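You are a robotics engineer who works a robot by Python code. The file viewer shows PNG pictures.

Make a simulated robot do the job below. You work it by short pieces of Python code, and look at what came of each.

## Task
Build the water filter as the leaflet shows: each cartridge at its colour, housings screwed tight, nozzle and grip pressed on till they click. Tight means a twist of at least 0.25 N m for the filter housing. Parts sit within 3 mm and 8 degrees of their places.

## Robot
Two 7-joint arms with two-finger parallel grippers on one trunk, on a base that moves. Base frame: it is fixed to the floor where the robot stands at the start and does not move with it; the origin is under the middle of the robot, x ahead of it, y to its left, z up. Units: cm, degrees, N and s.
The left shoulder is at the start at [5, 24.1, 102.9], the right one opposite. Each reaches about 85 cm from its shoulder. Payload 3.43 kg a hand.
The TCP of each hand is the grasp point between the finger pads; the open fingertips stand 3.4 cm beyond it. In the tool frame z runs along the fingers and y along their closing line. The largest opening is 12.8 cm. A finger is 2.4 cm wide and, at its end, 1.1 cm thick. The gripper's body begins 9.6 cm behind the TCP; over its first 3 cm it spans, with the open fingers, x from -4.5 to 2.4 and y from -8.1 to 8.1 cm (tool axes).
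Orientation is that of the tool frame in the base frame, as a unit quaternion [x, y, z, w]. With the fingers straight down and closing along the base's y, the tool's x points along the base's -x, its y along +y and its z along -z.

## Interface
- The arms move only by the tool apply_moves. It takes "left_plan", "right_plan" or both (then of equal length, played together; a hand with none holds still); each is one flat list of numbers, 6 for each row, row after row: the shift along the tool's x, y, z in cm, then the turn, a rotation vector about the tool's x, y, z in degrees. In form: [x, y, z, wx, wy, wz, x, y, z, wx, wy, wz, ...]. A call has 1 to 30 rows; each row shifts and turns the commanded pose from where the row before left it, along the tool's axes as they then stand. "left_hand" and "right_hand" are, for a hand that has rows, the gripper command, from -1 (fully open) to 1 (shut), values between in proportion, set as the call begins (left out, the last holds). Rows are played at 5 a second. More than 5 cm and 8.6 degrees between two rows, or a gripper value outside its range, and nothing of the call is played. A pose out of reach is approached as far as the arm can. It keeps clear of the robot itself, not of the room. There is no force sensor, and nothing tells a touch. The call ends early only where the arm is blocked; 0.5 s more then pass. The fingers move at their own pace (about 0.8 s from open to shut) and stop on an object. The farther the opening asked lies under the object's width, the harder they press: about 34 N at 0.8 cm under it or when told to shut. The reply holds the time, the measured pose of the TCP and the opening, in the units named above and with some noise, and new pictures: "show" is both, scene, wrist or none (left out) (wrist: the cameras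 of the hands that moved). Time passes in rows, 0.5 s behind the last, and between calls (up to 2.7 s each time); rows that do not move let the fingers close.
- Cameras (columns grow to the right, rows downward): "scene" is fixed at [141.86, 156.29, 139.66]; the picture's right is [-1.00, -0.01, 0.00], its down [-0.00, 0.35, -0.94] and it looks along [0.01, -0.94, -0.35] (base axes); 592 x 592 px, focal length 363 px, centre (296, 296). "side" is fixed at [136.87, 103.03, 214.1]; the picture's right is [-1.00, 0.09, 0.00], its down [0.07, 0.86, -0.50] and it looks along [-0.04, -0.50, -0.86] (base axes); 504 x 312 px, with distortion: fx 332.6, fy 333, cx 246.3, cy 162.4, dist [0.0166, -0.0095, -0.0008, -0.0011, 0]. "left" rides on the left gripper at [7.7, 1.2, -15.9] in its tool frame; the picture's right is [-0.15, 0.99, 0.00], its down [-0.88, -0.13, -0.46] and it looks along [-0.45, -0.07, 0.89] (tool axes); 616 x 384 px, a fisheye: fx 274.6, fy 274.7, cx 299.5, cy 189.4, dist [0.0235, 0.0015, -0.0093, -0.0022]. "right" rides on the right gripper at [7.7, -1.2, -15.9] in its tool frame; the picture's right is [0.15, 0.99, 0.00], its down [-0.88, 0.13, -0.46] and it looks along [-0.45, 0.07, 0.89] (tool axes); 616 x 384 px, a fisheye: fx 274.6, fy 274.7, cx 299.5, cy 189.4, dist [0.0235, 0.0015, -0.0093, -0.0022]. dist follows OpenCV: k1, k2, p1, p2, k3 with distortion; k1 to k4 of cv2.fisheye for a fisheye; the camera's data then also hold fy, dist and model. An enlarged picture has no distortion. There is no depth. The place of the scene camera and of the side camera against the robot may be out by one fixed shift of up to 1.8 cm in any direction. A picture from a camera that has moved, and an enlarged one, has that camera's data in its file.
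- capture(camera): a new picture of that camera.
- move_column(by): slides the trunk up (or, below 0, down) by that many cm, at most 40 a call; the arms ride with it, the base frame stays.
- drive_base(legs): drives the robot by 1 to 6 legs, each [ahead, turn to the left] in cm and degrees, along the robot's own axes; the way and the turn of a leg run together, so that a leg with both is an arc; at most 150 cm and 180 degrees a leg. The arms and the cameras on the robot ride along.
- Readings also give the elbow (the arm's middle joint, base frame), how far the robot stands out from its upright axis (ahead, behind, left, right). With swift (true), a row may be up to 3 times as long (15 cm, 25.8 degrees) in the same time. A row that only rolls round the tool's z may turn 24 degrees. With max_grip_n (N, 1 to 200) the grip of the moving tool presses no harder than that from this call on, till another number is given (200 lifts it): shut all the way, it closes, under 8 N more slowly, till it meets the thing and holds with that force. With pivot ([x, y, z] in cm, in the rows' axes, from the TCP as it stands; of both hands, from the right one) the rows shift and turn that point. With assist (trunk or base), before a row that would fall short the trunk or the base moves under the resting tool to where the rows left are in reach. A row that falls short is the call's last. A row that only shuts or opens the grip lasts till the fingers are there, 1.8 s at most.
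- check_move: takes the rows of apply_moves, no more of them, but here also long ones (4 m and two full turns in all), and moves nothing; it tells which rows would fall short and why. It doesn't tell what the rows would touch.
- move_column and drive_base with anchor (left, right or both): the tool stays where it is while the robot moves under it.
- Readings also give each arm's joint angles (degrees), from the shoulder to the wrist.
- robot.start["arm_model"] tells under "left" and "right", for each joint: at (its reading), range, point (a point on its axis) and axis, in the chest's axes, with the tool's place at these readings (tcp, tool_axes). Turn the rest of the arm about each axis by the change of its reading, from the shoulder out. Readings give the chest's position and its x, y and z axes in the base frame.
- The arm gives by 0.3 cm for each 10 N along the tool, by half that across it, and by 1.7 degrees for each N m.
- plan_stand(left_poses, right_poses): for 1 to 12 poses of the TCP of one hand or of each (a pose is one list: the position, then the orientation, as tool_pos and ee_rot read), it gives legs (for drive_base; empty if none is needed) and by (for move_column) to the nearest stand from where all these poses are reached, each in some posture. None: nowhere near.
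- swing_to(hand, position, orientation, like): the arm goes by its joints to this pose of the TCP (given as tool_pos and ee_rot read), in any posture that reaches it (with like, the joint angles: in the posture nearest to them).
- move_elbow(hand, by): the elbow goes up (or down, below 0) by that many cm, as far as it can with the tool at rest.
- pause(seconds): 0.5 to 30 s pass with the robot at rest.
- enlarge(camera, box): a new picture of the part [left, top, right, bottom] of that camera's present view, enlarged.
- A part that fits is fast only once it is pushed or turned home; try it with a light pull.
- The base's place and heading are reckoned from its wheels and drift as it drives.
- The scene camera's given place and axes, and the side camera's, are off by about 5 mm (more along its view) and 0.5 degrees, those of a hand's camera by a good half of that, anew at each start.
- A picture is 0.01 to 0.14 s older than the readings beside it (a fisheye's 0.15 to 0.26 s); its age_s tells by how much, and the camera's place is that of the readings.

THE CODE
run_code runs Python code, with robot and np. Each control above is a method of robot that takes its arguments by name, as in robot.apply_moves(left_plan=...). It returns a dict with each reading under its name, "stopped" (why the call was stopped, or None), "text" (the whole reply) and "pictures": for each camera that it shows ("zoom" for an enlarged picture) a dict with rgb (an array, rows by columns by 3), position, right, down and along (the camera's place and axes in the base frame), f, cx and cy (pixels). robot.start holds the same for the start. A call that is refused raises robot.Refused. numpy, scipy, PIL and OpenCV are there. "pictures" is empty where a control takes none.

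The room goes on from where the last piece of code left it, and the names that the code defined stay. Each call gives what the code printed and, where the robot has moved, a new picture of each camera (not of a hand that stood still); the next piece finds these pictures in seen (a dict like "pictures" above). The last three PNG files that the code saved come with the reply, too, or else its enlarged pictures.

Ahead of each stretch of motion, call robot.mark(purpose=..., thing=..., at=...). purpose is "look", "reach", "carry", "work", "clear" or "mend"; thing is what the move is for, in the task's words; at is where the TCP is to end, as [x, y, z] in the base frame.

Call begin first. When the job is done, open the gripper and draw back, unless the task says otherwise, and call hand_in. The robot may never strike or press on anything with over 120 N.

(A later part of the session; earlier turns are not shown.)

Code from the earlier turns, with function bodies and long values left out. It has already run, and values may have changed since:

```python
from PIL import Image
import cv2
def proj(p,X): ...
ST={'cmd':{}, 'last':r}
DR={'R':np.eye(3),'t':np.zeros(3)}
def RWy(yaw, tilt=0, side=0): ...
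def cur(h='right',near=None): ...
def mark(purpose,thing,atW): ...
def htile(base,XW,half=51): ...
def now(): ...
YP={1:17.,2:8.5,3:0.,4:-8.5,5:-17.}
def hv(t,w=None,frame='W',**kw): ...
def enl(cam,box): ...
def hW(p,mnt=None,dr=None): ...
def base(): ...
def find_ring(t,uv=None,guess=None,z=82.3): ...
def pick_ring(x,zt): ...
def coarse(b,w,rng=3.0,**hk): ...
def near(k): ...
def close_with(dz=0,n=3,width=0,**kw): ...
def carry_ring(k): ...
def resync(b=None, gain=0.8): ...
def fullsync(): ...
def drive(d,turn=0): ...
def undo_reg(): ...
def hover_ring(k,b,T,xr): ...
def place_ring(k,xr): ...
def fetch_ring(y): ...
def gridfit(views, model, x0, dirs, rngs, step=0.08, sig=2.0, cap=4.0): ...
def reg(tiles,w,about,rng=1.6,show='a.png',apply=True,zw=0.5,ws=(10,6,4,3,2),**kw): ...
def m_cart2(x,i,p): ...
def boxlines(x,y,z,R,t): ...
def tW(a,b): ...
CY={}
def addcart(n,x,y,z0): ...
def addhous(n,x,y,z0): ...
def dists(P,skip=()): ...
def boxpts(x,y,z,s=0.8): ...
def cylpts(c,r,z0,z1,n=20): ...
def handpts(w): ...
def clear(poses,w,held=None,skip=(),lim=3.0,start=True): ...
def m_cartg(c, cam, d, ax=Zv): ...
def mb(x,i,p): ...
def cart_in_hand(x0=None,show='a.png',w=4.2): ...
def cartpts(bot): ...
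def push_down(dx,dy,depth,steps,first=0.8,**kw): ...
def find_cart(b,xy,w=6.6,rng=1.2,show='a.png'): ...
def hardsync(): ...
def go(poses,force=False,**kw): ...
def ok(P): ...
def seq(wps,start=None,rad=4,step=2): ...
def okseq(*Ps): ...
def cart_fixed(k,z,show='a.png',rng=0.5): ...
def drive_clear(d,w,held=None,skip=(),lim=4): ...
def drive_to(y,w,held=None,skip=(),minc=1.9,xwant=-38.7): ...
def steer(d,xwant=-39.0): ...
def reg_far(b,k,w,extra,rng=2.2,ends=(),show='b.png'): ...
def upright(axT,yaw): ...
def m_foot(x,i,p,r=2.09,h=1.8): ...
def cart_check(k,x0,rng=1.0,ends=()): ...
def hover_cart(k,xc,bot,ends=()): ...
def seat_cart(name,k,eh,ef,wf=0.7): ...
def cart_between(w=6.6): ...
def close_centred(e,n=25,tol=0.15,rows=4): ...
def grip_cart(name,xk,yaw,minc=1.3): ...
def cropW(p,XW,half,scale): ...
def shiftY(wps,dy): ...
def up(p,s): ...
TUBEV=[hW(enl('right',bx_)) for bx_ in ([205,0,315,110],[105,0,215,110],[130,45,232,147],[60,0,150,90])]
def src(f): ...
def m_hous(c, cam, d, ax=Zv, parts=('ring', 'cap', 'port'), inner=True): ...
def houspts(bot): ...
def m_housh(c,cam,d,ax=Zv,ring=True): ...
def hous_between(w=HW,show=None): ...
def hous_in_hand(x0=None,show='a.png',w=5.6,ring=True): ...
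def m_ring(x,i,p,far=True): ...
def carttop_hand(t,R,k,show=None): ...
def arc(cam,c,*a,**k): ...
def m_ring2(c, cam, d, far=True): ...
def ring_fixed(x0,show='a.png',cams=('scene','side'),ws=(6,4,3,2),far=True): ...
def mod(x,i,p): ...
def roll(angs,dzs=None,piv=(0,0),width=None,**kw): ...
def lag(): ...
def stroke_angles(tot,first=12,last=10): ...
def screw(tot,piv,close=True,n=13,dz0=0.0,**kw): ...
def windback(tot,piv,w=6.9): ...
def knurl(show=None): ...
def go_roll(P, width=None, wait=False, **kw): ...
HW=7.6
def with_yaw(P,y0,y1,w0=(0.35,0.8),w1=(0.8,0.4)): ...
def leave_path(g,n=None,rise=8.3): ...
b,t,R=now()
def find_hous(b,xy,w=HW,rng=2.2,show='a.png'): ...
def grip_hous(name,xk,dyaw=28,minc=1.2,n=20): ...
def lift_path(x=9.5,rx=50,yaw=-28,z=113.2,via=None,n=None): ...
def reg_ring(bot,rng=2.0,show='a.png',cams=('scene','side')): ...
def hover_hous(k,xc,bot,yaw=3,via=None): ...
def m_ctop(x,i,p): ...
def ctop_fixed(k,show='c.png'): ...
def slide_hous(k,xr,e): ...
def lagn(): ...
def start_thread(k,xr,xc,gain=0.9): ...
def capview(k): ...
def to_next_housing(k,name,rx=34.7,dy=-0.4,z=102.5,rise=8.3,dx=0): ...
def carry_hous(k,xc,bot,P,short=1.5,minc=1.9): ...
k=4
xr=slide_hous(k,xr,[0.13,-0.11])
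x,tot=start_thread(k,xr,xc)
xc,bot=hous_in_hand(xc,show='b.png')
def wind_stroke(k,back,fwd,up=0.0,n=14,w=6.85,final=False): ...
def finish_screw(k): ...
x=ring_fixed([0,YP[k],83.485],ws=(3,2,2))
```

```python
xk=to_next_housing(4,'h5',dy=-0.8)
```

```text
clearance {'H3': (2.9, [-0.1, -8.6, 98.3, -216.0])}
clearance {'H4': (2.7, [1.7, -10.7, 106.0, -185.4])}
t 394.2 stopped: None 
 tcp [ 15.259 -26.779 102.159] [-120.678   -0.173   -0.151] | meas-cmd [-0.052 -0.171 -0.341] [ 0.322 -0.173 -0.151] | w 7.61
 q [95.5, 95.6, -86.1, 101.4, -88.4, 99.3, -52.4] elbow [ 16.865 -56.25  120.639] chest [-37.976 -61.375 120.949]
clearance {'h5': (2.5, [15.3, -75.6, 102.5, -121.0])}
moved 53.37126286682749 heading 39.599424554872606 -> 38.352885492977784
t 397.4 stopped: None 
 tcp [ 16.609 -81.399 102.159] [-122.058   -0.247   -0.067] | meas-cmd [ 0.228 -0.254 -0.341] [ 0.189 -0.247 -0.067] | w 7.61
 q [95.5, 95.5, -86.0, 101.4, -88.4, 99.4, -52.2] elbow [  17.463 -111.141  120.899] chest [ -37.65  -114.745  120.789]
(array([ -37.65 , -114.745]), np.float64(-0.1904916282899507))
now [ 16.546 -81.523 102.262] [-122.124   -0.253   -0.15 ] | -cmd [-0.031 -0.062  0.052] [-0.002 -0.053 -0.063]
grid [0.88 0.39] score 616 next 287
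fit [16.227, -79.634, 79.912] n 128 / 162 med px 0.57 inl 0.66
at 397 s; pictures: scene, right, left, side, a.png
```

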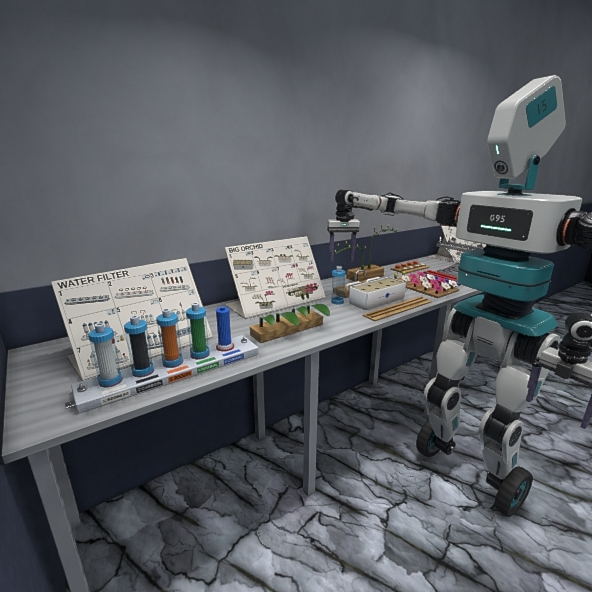

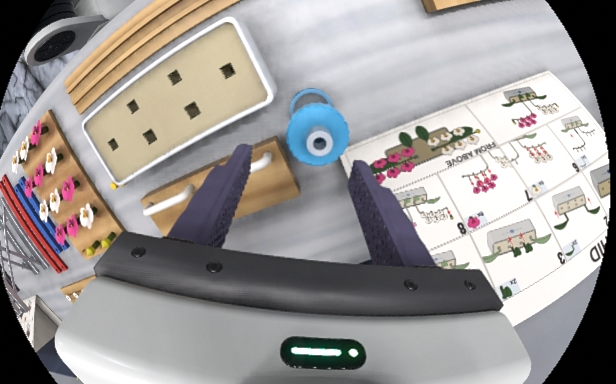

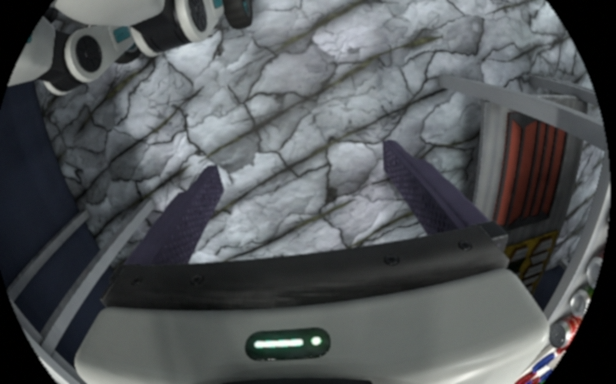

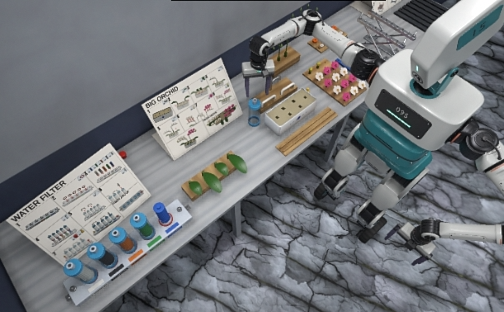

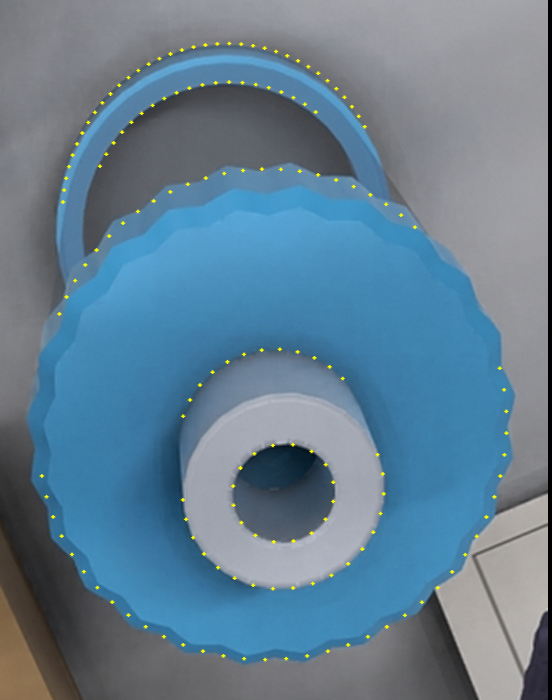

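```python
TV2=[]; OFF2=xk[:2]-np.array(CY['h5'][0][:2])
def tube_tiles(b):
    L=[]
    for nm,X_ in (('t1',[20,-92.5,86]),('t2',[20,-105.5,86]),('sp',[25.2,-102,86]),('nz',[11.8,-113.4,82])):
        u,v=proj(hW(b),X_)[0]
        if 20<u<596 and 20<v<300: t_=htile(b,X_,51); L.append((nm,hv(t_,HW)))
    return L
TV2.append(tube_tiles(b))
xc,bot=grip_hous('h5',xk+[0.05,0.05,0]); b,t,R=now(); TV2.append(tube_tiles(b))
Image.fromarray(np.vstack([np.hstack([cv2.resize(v['rgb'],(480,480)) for n,v in L]+[np.zeros((480,480,3),np.uint8)]*(4-len(L))) for L in TV2])).save('b.png')
print([[n for n,v in L] for L in TV2]); print(type(TUBEV),len(TUBEV), TUBEV.keys() if isinstance(TUBEV,dict) else [type(v) for v in TUBEV])
```

```text
clearance {}
t 399.0 stopped: None 
 tcp [ 16.185 -79.412  94.639] [-94.082  -0.096  -0.31 ] | meas-cmd [-0.093  0.172  0.009] [ 0.04  -0.096 -0.31 ] | w 7.61
 q [87.2, 92.5, -92.0, 98.9, -90.5, 85.5, -79.6] elbow [  17.577 -109.762  120.539] chest [ -37.522 -114.809  120.759]
grid [ 0.1  -0.06 -0.02] score 569 next 477
fit [0.028, -0.078, 0.21] n 141 / 162 med px 0.69 inl 0.66
t 400.5 stopped: None 
 tcp [ 16.18  -79.434  94.649] [-94.082  -0.096  -0.31 ] | meas-cmd [-0.097  0.15   0.019] [ 0.04  -0.096 -0.31 ] | w 5.66
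 q [87.2, 92.5, -92.0, 98.9, -90.5, 85.6, -79.6] elbow [  17.577 -109.762  120.539] chest [ -37.522 -114.809  120.759]
grid [ 0.13  0.01 -0.08] score 547 next 458
fit [0.098, 0.024, 0.082, 0.002, 0.005] n 133 / 162 med px 0.31 inl 0.86
top [0.098 0.024 0.082] bottom [ 0.072 -0.047 14.681] tilt deg [0.102 0.276]
now [ 16.455 -79.687  94.681] [-94.168  -0.02   -0.264] | -cmd [ 0.177 -0.103  0.051] [-0.045 -0.02  -0.264]
[['t1', 't2', 'sp', 'nz'], ['t1', 't2', 'sp', 'nz']]
<class 'list'> 4 [<class 'dict'>, <class 'dict'>, <class 'dict'>, <class 'dict'>]
at 401 s; pictures: scene, right, side, a.png, b.png
```

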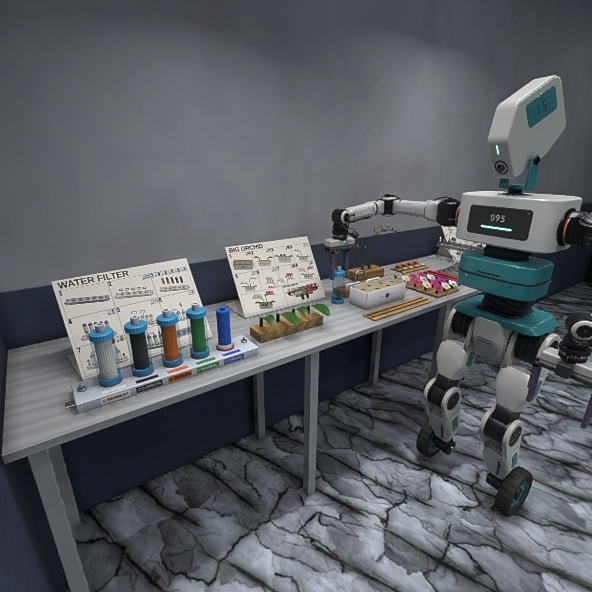

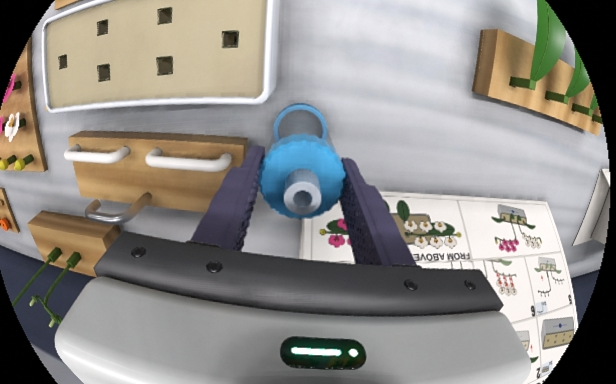

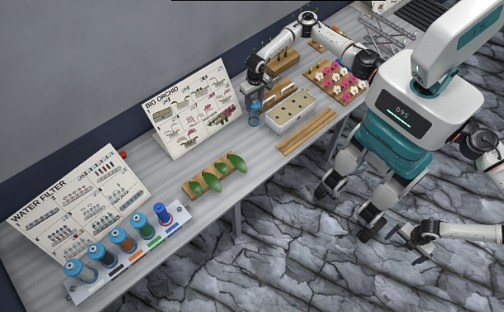

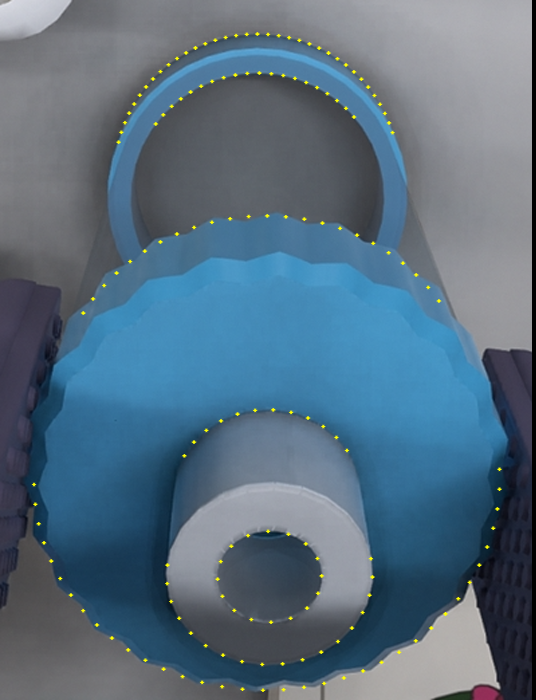

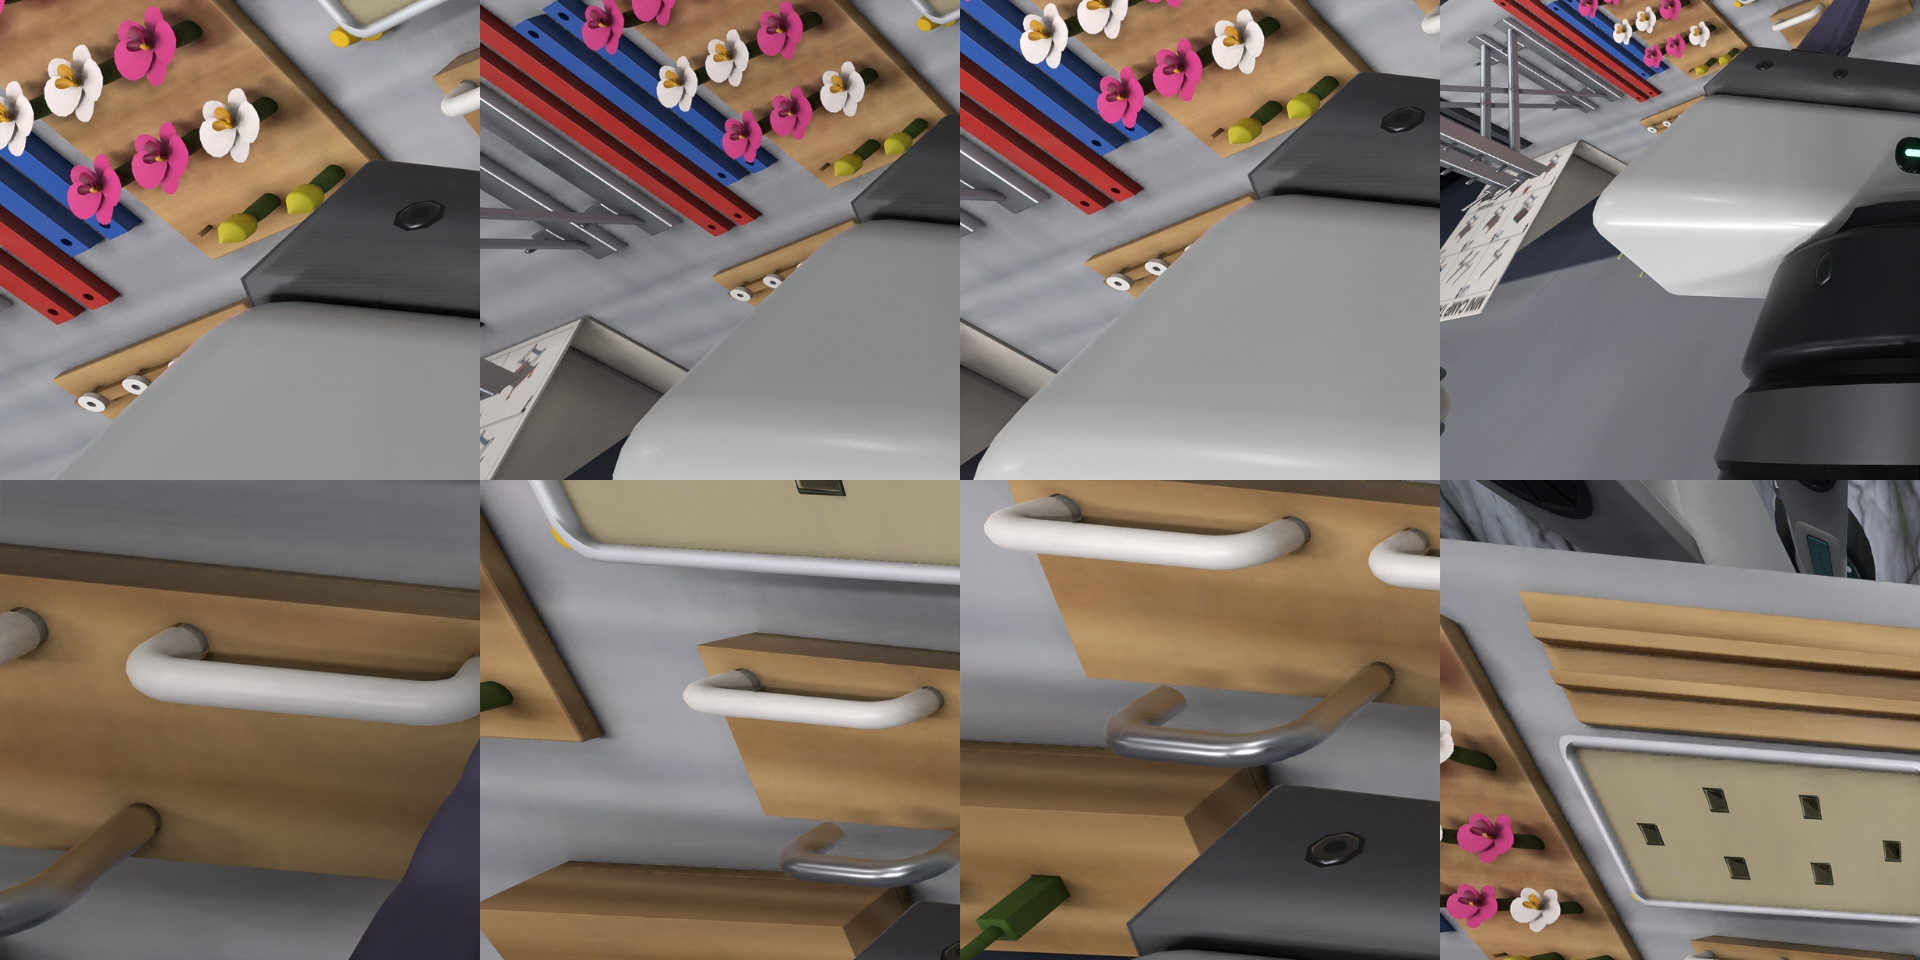

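```python
TV2=[TV2[1]]; TV2[0].append(('t1b',hv(enl('right',[135,110,245,220]),5.7))); TV2[0].append(('all',hv(enl('right',[40,80,260,300]),5.7))); DR2=dict(R=DR['R'].copy(),t=DR['t'].copy())
k=5; c=cur(); P=lift_path(x=2,rx=49,z=113.6,yaw=-20,n=11,via=[c[0]-2,c[1]+5,109.0]); print(ok(P),P[-1])
xc,bot=carry_hous(k,xc,bot,P,short=4)
xc,bot,xr,eh=hover_hous(k,xc,bot); cf=ctop_fixed(k,show=None); print('fixed rel',xr[:2]-[0,YP[k]]-cf[:2])
```

```text
OK [  2.    -65.809 113.6   -20.      0.      0.   ]
clearance {'planter': (2.0, [15.8, -78.4, 101.5, -77.1])}
t 403.3 stopped: None 
 tcp [  1.917 -65.834 113.609] [-19.675  -0.132  -0.094] | meas-cmd [-0.083 -0.025  0.009] [ 0.325 -0.132 -0.094] | w 5.66
 q [110.2, 56.7, -89.5, 79.0, -82.0, 109.2, -136.8] elbow [ 11.517 -92.621 126.999] chest [ -37.52  -114.887  120.799]
clearance {'c5': (2.3, [2.0, -21.0, 113.6, -20.0])}
moved 45.616797344837785 heading 38.352885492977784 -> 38.98463208611223
t 405.8 stopped: None 
 tcp [  1.357 -19.884 113.539] [-19.205  -0.358  -0.055] | meas-cmd [ 0.01  -0.124 -0.061] [ 0.164 -0.358 -0.055] | w 5.66
 q [110.1, 56.8, -89.5, 79.1, -82.0, 109.2, -136.6] elbow [ 11.168 -46.405 127.239] chest [-37.63  -69.27  120.639]
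(array([-37.63, -69.27]), np.float64(0.4412549648445008))
grid [-0.01  0.01  0.06] score 524 next 419
fit [0.08, 0.027, 0.117, 0.001, 0.005] n 136 / 162 med px 0.19 inl 0.88
top [0.08  0.027 0.117] bottom [ 0.058 -0.044 14.716] tilt deg [0.085 0.278]
now [  1.403 -19.927 113.592] [-19.32   -0.26   -0.117] | -cmd [ 0.023 -0.022  0.026] [-0.037 -0.013 -0.048]
grid [ 0.1 -0.4  0. ] score 769 next 661
fit [1.495, -20.411, 98.917] n 206 / 212 med px 0.21 inl 1.00
ring (fixed) - predicted [ 0.063 -0.342  0.041]
clearance {'c5': (1.1, [0.0, -16.9, 112.4, 3.0]), 'H4': (2.7, [0.0, -16.9, 112.4, 3.0])}
t 407.7 stopped: None 
 tcp [  0.069 -16.898 112.509] [ 3.145 -0.026  0.255] | meas-cmd [0.046 0.02  0.093] [ 0.145  0.06  -0.023] | w 5.66
 q [107.2, 50.7, -88.8, 71.2, -83.9, 107.1, -161.1] elbow [  9.015 -44.201 127.239] chest [-37.512 -69.72  120.689]
grid [-0.01  0.01  0.06] score 513 next 432
fit [0.089, 0.024, 0.096, 0.002, 0.005] n 137 / 162 med px 0.22 inl 0.88
top [0.089 0.024 0.096] bottom [ 0.06  -0.045 14.695] tilt deg [0.115 0.27 ]
now [  0.217 -16.931 112.523] [ 3.099 -0.081  0.253] | -cmd [ 0.194 -0.012  0.107] [ 0.099  0.004 -0.025]
fit [0.196, -16.94, 97.866] n 210 / 212 med px 0.14 inl 0.98
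grid [-0.12 -0.06] score 123 next 79
fit [-0.138, -17.039] n 36 / 40 med px 0.68 inl 0.67
fixed [ 0.196  0.06  97.866] hand rel [0.34  0.026]
fit [0.051, -16.986, 96.15] n 84 / 86 med px 0.17 inl 0.83
fixed rel [0.145 0.045]
at 408 s; pictures: scene, right, left, side, c.png, a.png, b.png
```

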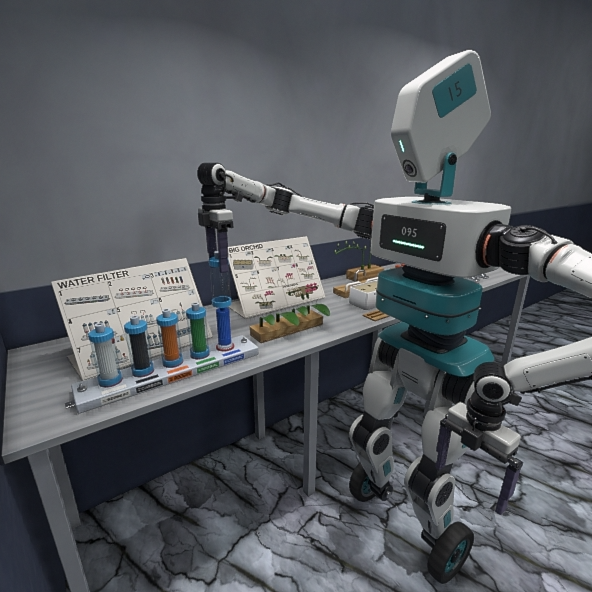

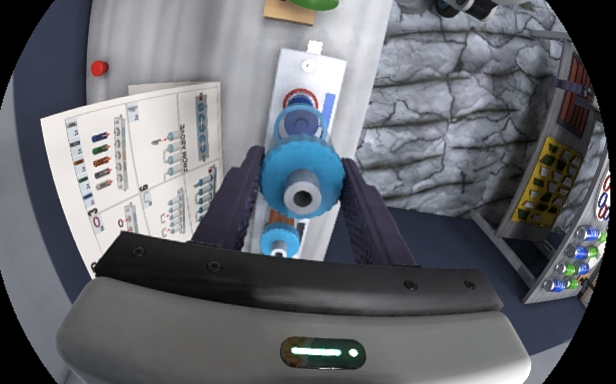

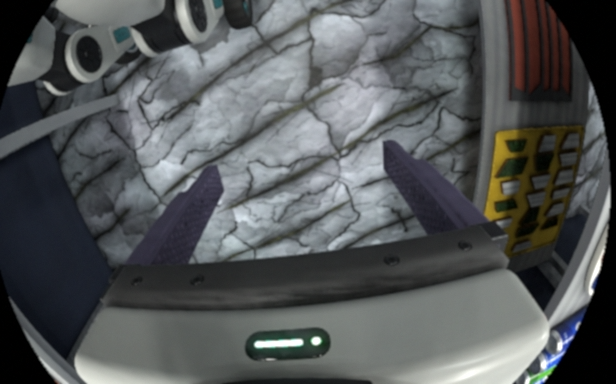

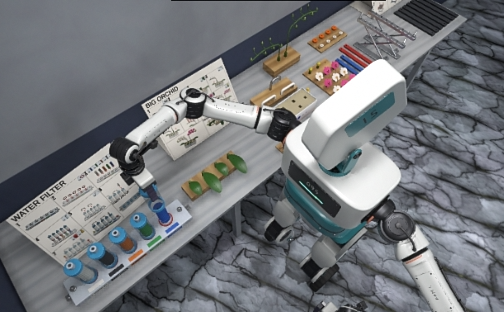

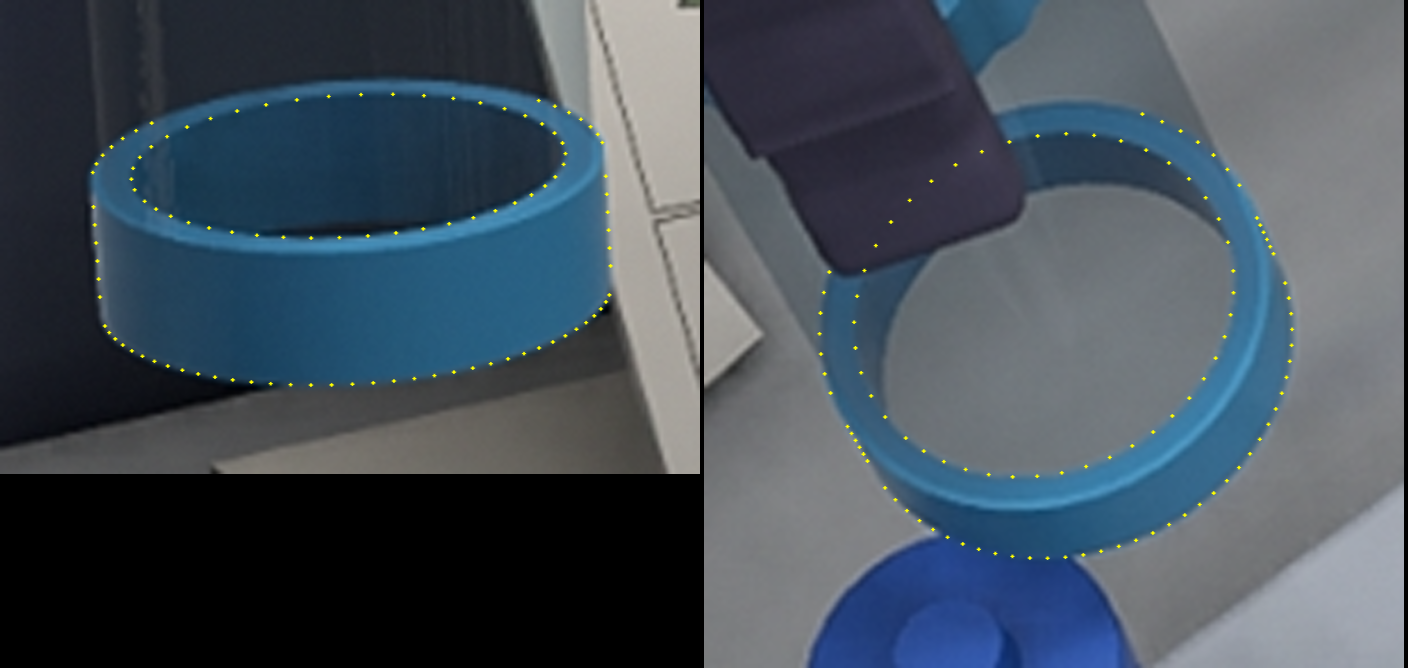

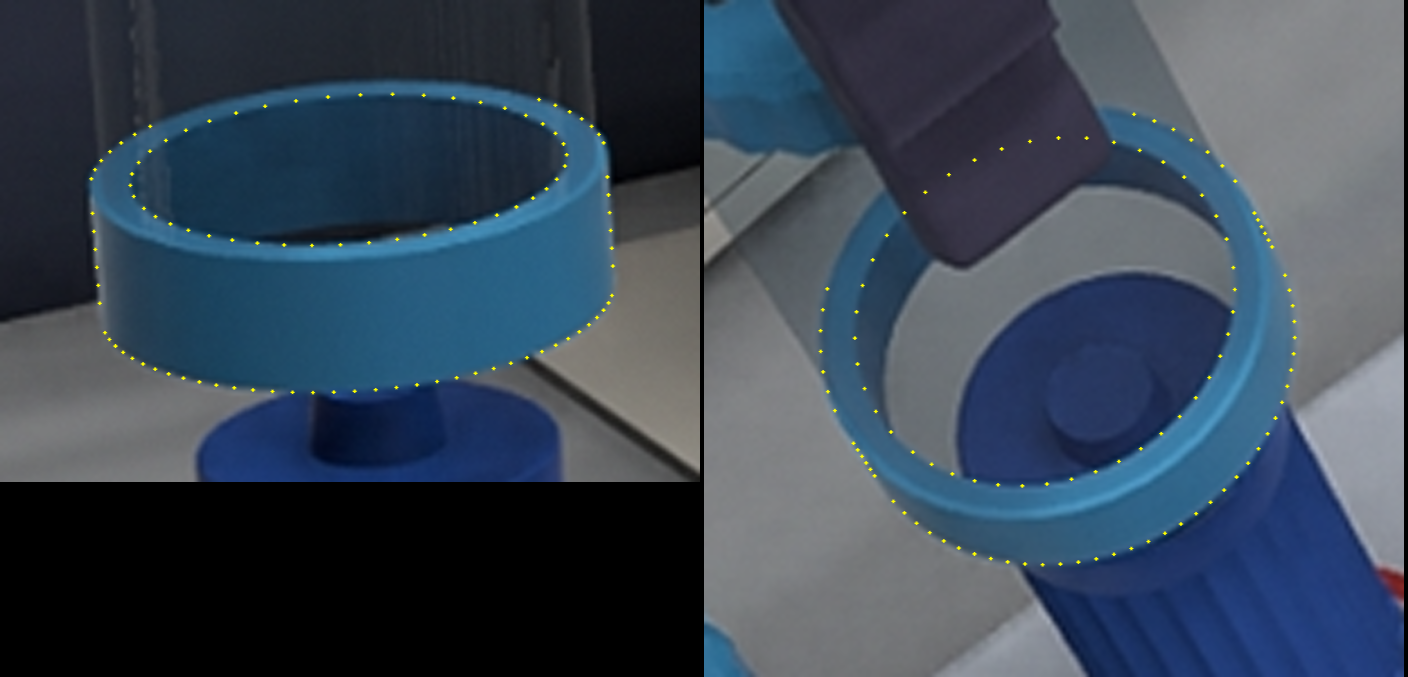

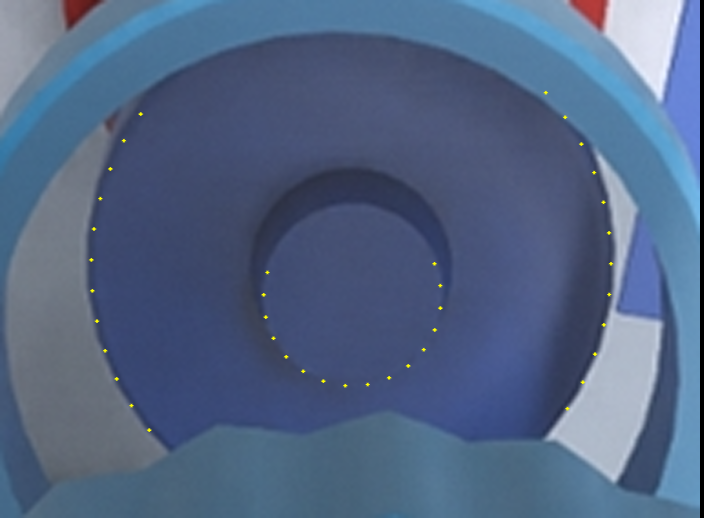

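```python
xr=slide_hous(k,xr,[0.2,0.0]); assert np.hypot(xr[0],xr[1]-YP[k])<0.36 and xr[2]<85.35
x,tot=start_thread(k,xr,xc); xc,bot=hous_in_hand(xc,show=None)
ST['pv']=np.array(xc[:2]); ST['zr']=x[2]; ST['tot']=tot
```

```text
t 410.5 stopped: None 
 tcp [ -0.17  -17.118  99.559] [ 3.145 -0.026  0.255] | meas-cmd [ 0.007 -0.199 -0.021] [ 0.145  0.06  -0.023] | w 5.66
 q [95.9, 55.2, -93.9, 79.6, -86.6, 91.4, -158.3] elbow [ 10.609 -45.33  122.039] chest [-37.617 -69.738 120.459]
fit [-0.063, -17.082, 84.958] n 192 / 212 med px 0.13 inl 0.92
rim - boss top [-0.063 -0.082  0.378]
t 411.7 stopped: None 
 tcp [ -0.005 -17.006  98.819] [3.145 0.082 0.214] | meas-cmd [ 0.115 -0.161  0.2  ] [0.145 0.082 0.214] | w 5.65
 q [95.1, 55.1, -94.0, 79.3, -86.9, 90.5, -158.6] elbow [ 10.33  -45.07  121.829] chest [-37.643 -69.756 120.469]
fit [-0.008, -16.998, 84.244] n 198 / 212 med px 0.16 inl 0.92
rim [-0.008  0.002 84.244]
t 415.1 stopped: None 
 tcp [ -0.228 -16.982  98.639] [-321.778   -0.       0.   ] | meas-cmd [-0.052 -0.131  0.245] [-0.178  0.     0.   ] | w 5.63
 q [96.7, 54.8, -97.0, 79.5, -86.0, 89.2, 166.7] elbow [ 10.799 -45.06  122.569] chest [-37.659 -69.871 120.529]
  turn left [0.0, -330.0]
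fit [-0.004, -16.996, 84.018] n 199 / 212 med px 0.19 inl 0.87
rim [-0.004  0.004 84.018] turned 324.6
grid [-0.01  0.01  0.06] score 533 next 447
fit [0.088, 0.019, 0.078, 0.001, 0.002] n 135 / 162 med px 0.16 inl 0.82
top [0.088 0.019 0.078] bottom [ 0.07  -0.011 14.678] tilt deg [0.073 0.12 ]
at 415 s; pictures: scene, right, side, a.png
```

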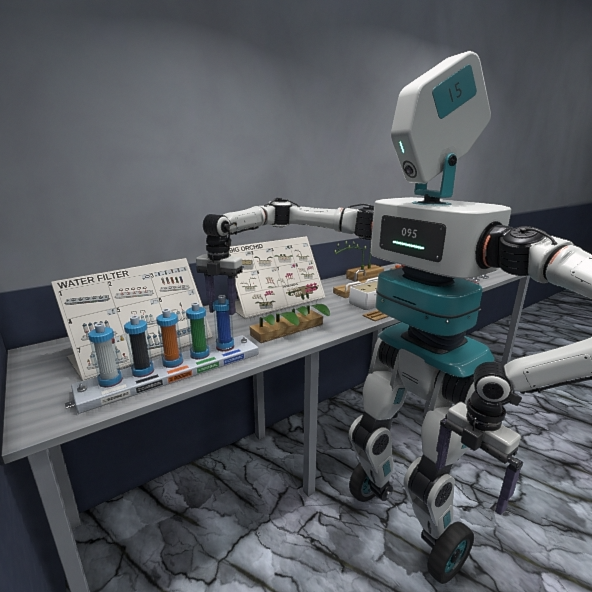

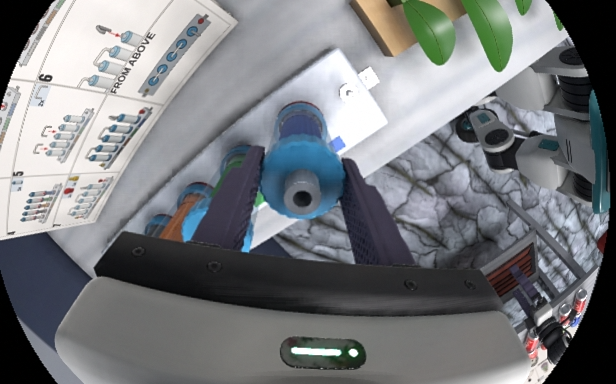

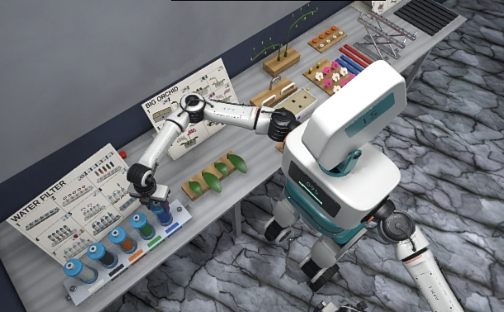

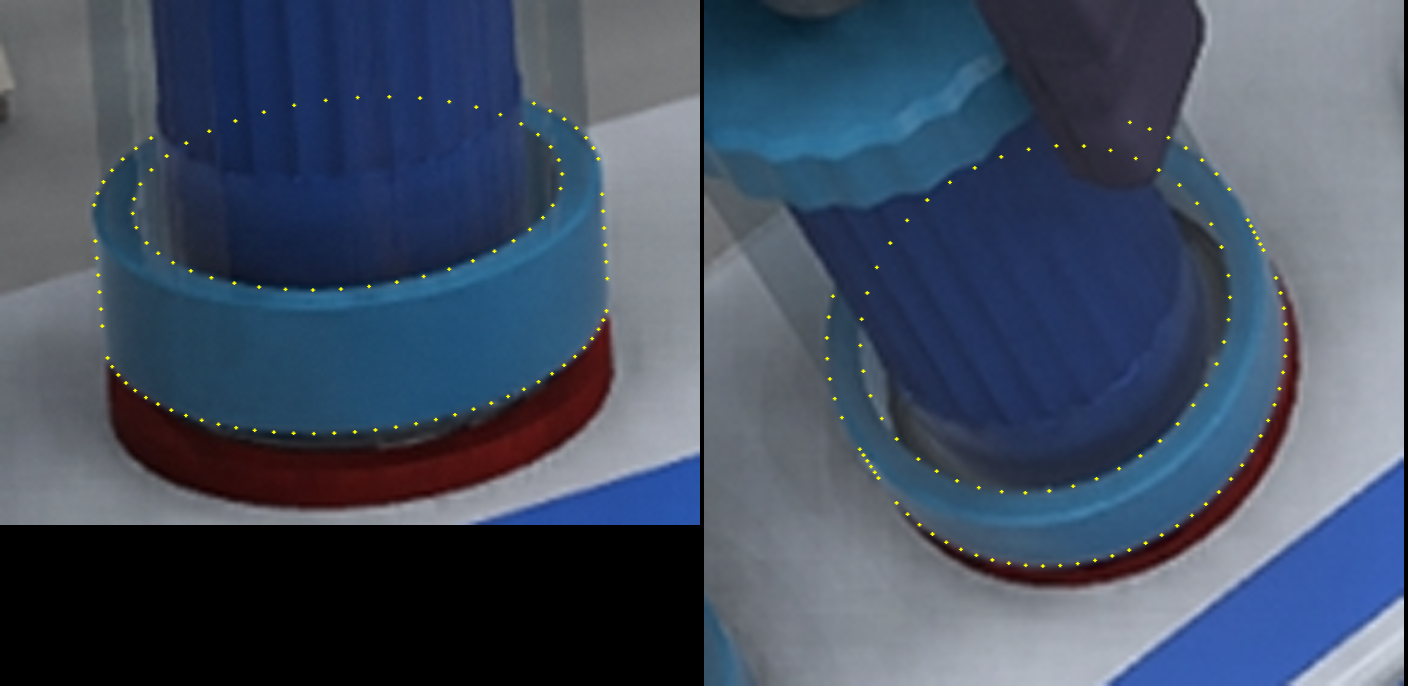

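```python
def finish_screw(k,back=235):
    mark('work','filter housing',cur()[:3]-[0,0,0.3])
    x=wind_stroke(k,329,None,up=0.2); assert 83.70<x[2]<83.83
    x=wind_stroke(k,329,None,up=0.05); print(ST['tot']); assert 83.50<x[2]<83.62 and lagn()<0.25
    x=wind_stroke(k,back,1114-ST['tot'],n=20,final=True,up=0.1); return lagn()
tq=finish_screw(k,back=200); x=ring_fixed([0,YP[k],83.49],ws=(3,2,2)); print(x-[0,YP[k],0])
```

```text
t 419.1 stopped: None 
 tcp [  0.02  -17.039  98.669] [7.718 0.135 0.316] | meas-cmd [ 0.149 -0.197  0.075] [0.318 0.135 0.316] | w 6.86
 q [92.0, 55.5, -90.9, 79.8, -88.9, 90.8, -163.0] elbow [ 10.701 -45.327 121.919] chest [-37.665 -69.815 121.099]
  turn left [330.0, -10.0]
grid [-0.06  0.02 -0.02] score 531 next 434
fit [-0.02, 0.072, -0.007] n 128 / 162 med px 0.57 inl 0.64
t 423.8 stopped: None 
 tcp [ -0.159 -17.088  98.429] [-321.778   -0.09     0.071] | meas-cmd [-0.033 -0.268  0.064] [-0.178 -0.09   0.071] | w 5.63
 q [95.3, 55.0, -96.5, 79.5, -86.5, 88.6, 166.4] elbow [ 10.7   -44.879 122.569] chest [-37.574 -69.862 120.969]
  turn left [0.0, -330.0]
fit [0.007, -16.999, 83.78] n 195 / 212 med px 0.20 inl 0.84
rim [ 0.007  0.001 83.78 ] turned 329.0 down 0.238
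t 428.1 stopped: None 
 tcp [ -0.095 -17.024  98.379] [ 7.869 -0.     0.   ] | meas-cmd [ 0.033 -0.182 -0.036] [0.469 0.    0.   ] | w 6.81
 q [94.7, 55.3, -94.6, 79.7, -87.2, 89.6, -163.1] elbow [ 10.769 -45.049 121.919] chest [-37.54  -69.787 120.449]
  turn left [330.0, -10.0]
grid [ 0.02  0.1  -0.18] score 549 next 430
fit [0.058, 0.074, -0.175] n 136 / 162 med px 0.18 inl 0.82
t 432.7 stopped: None 
 tcp [ -0.209 -17.022  98.119] [-321.457    0.071    0.09 ] | meas-cmd [-0.045 -0.187 -0.068] [0.243 0.071 0.09 ] | w 5.62
 q [95.9, 55.2, -97.2, 79.8, -86.2, 88.1, 166.4] elbow [ 10.436 -44.873 122.559] chest [-37.517 -69.805 120.769]
  turn left [0.0, -330.0]
fit [-0.169, -16.931, 83.655] n 199 / 212 med px 0.41 inl 0.73
rim [-0.169  0.069 83.655] turned 329.1 down 0.125
982.7
Traceback (most recent call last):
  File "code150", line 6, in <module>
    tq=finish_screw(k,back=200); x=ring_fixed([0,YP[k],83.49],ws=(3,2,2)); print(x-[0,YP[k],0])
  File "code150", line 4, in finish_screw
    x=wind_stroke(k,329,None,up=0.05); print(ST['tot']); assert 83.50<x[2]<83.62 and lagn()<0.25
                                                                ^^^^^^^^^^^^^^^^^^^^^^^^^^^^^^^^
AssertionError
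at 433 s; pictures: scene, right, side, a.png
```

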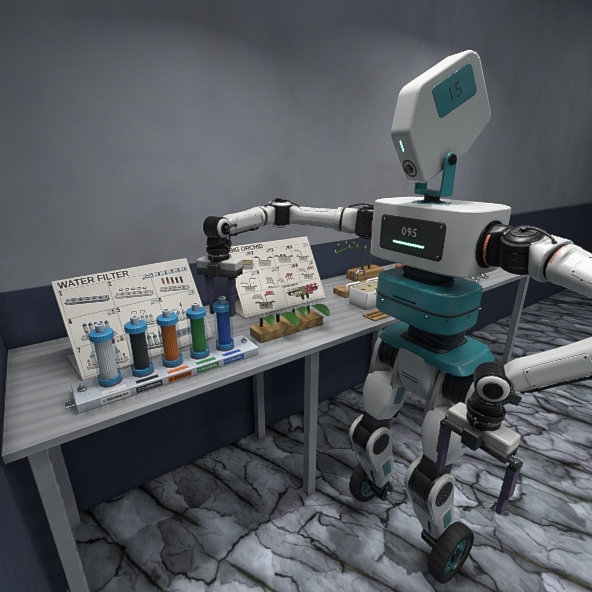

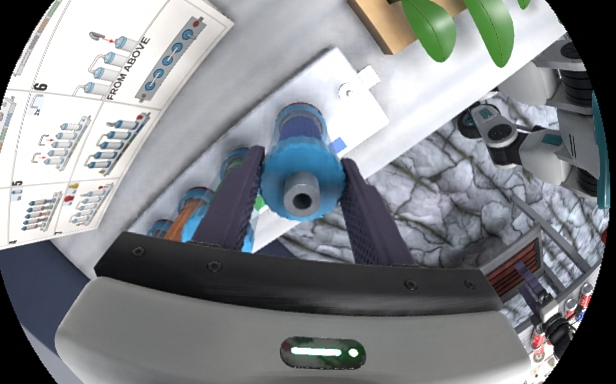

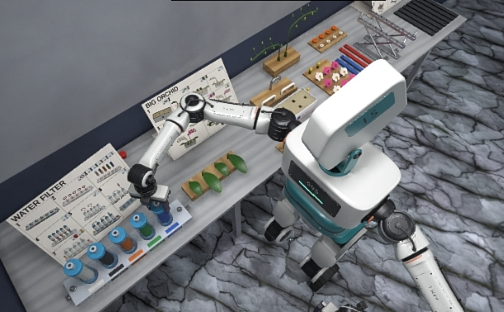

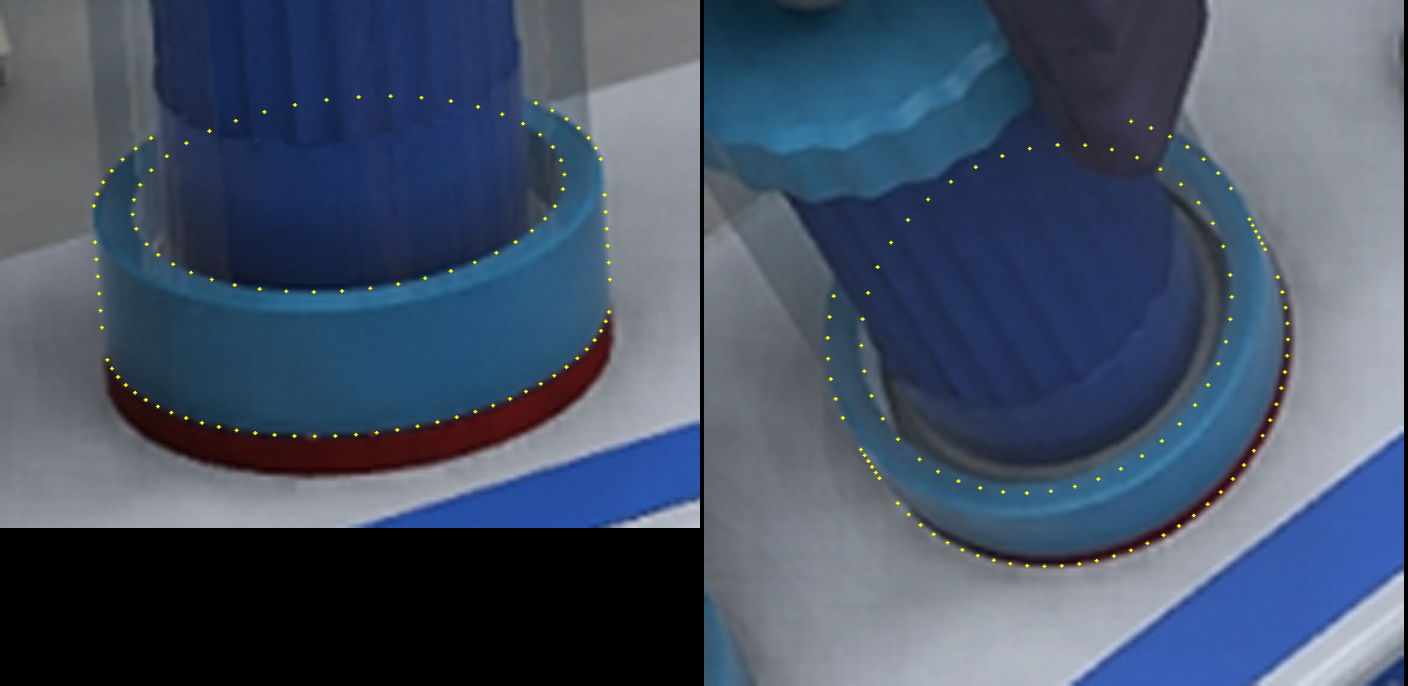

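```python
x=ring_fixed([0,YP[k],83.56],ws=(3,2,2),show=None); assert 83.52<x[2]<83.6; ST['zr']=x[2]; lagn()
x=wind_stroke(k,200,1114-ST['tot'],n=20,final=True,up=0.1); tq=lagn(); x=ring_fixed([0,YP[k],83.49],ws=(3,2,2)); print(x-[0,YP[k],0])
```

```text
fit [-0.03, -16.982, 83.579] n 199 / 212 med px 0.28 inl 0.71
  twist lag: camera -0.06 reading -0.24 -> 0.09 N m
t 435.7 stopped: None 
 tcp [ -0.076 -17.192  98.059] [-121.325   -0.       0.   ] | meas-cmd [ 0.052 -0.227 -0.228] [0.375 0.    0.   ] | w 6.82
 q [94.6, 55.5, -94.9, 80.3, -87.4, 89.3, -33.4] elbow [ 10.946 -45.1   121.789] chest [-37.67  -69.773 120.649]
  turn left [200.0, -130.0]
grid [-0.06  0.02 -0.02] score 534 next 452
fit [0.04, 0.071, -0.138] n 140 / 162 med px 0.69 inl 0.61
t 439.3 stopped: None 
 tcp [ -0.265 -17.221  98.029] [-252.26     0.076    0.143] | meas-cmd [-0.073 -0.328 -0.185] [0.74  0.076 0.143] | w 5.62
 q [95.6, 55.2, -96.4, 80.0, -86.5, 88.8, 97.2] elbow [ 10.669 -45.046 122.009] chest [-37.665 -69.751 120.609]
  turn left [70.0, -270.0]
fit [-0.031, -16.983, 83.502] n 200 / 212 med px 0.24 inl 0.73
rim [-0.031  0.017 83.502] turned 131.29999999999995 down 0.076
  twist lag: camera -0.62 reading -0.74 -> 0.40 N m
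fit [-0.032, -16.98, 83.503] n 199 / 212 med px 0.28 inl 0.72
[-0.032  0.02  83.503]
at 439 s; pictures: scene, right, side, a.png
```

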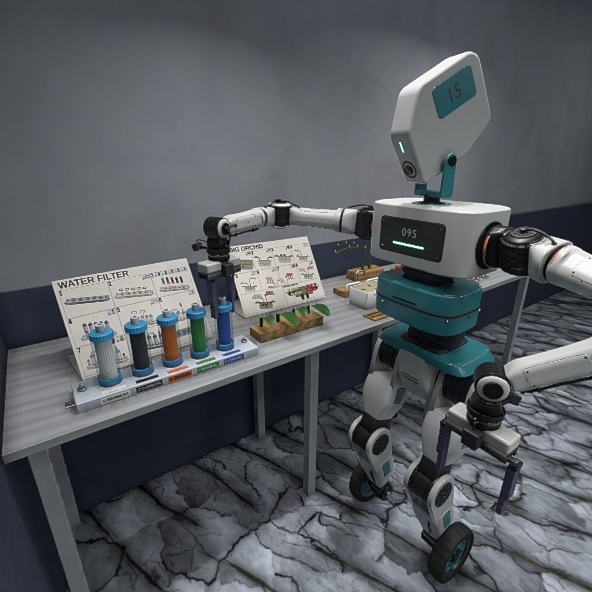

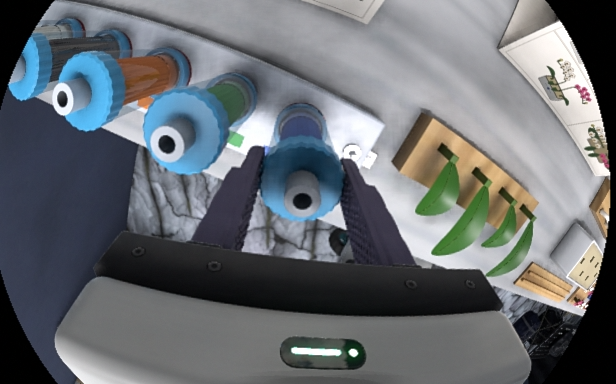

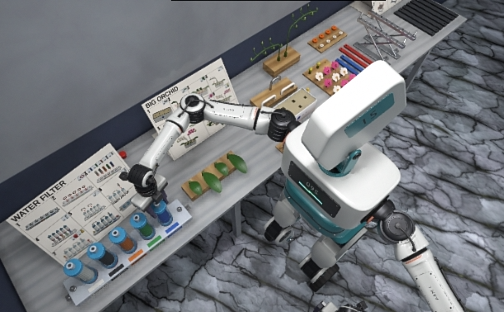

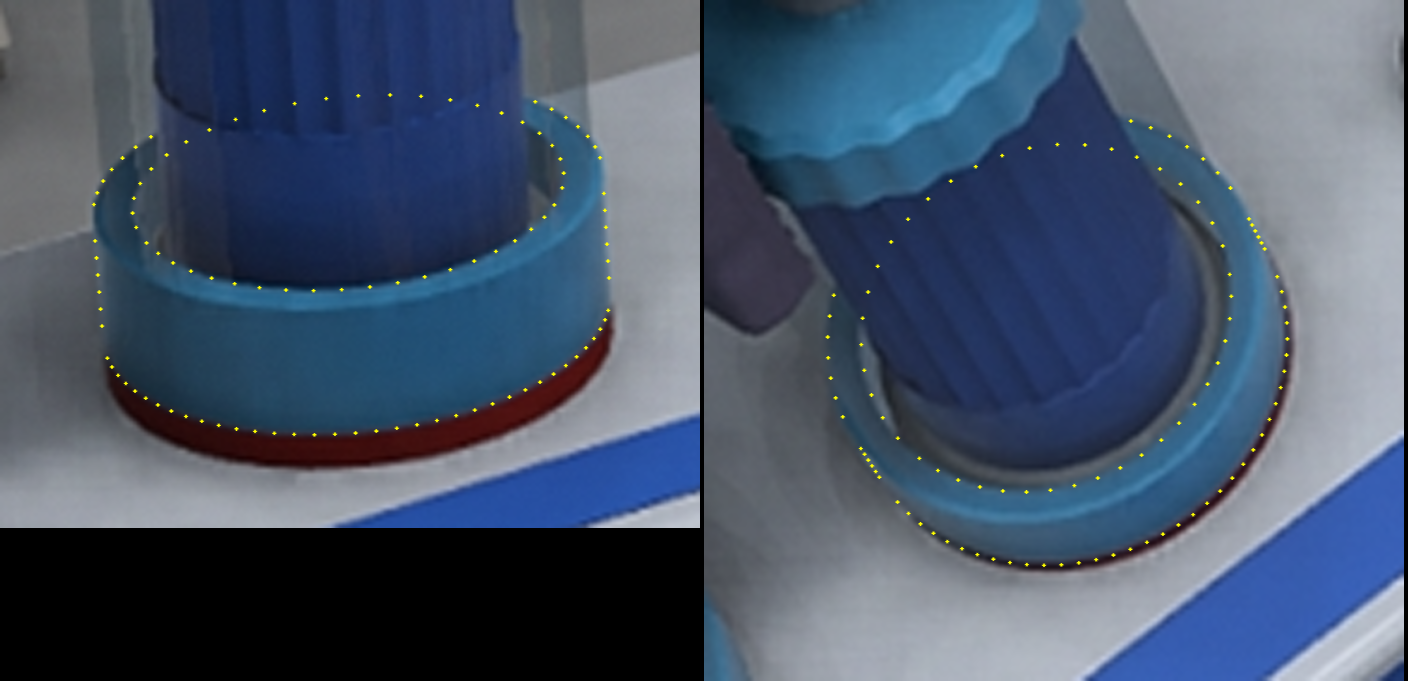

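```python
r=roll([3,4,2,0],piv=ST['pv']); tq=lagn(); x=ring_fixed([0,YP[k],83.49],ws=(3,2,2),show=None)
ims=[cv2.resize(v['rgb'],(600,600)) for v in TUBEV[:3]]+[cv2.resize(v['rgb'],(600,600)) for v in TUBEV[3:]]+[cv2.resize(v['rgb'],(600,600)) for n,v in TV2[0][-2:]]
Image.fromarray(np.vstack([np.hstack(ims[:3]),np.hstack(ims[3:6])])).save('b.png')
for v in TUBEV: print(v['position'],v['along'],v['f'])
```

```text
t 440.4 stopped: None 
 tcp [ -0.14  -17.128  97.939] [-260.849   -0.       0.   ] | meas-cmd [ 0.048 -0.243 -0.275] [1.151 0.    0.   ] | w 5.64
 q [95.5, 55.2, -96.2, 79.8, -86.6, 88.8, 105.5] elbow [ 10.669 -45.046 122.009] chest [-37.627 -69.768 120.609]
  turn left [60.0, -270.0]
  twist lag: camera -1.16 reading -1.15 -> 0.68 N m
fit [-0.031, -16.981, 83.502] n 197 / 212 med px 0.26 inl 0.74
[ 22.853 -87.759 114.451] [ 0.447 -0.092 -0.89 ] 1109.1
[ 22.853 -87.759 114.451] [ 0.447 -0.092 -0.89 ] 842.9
[ 22.853 -87.759 114.451] [ 0.447 -0.092 -0.89 ] 1158.1
[ 22.853 -87.759 114.451] [ 0.447 -0.092 -0.89 ] 671.7
at 440 s; pictures: scene, right, side, b.png
```

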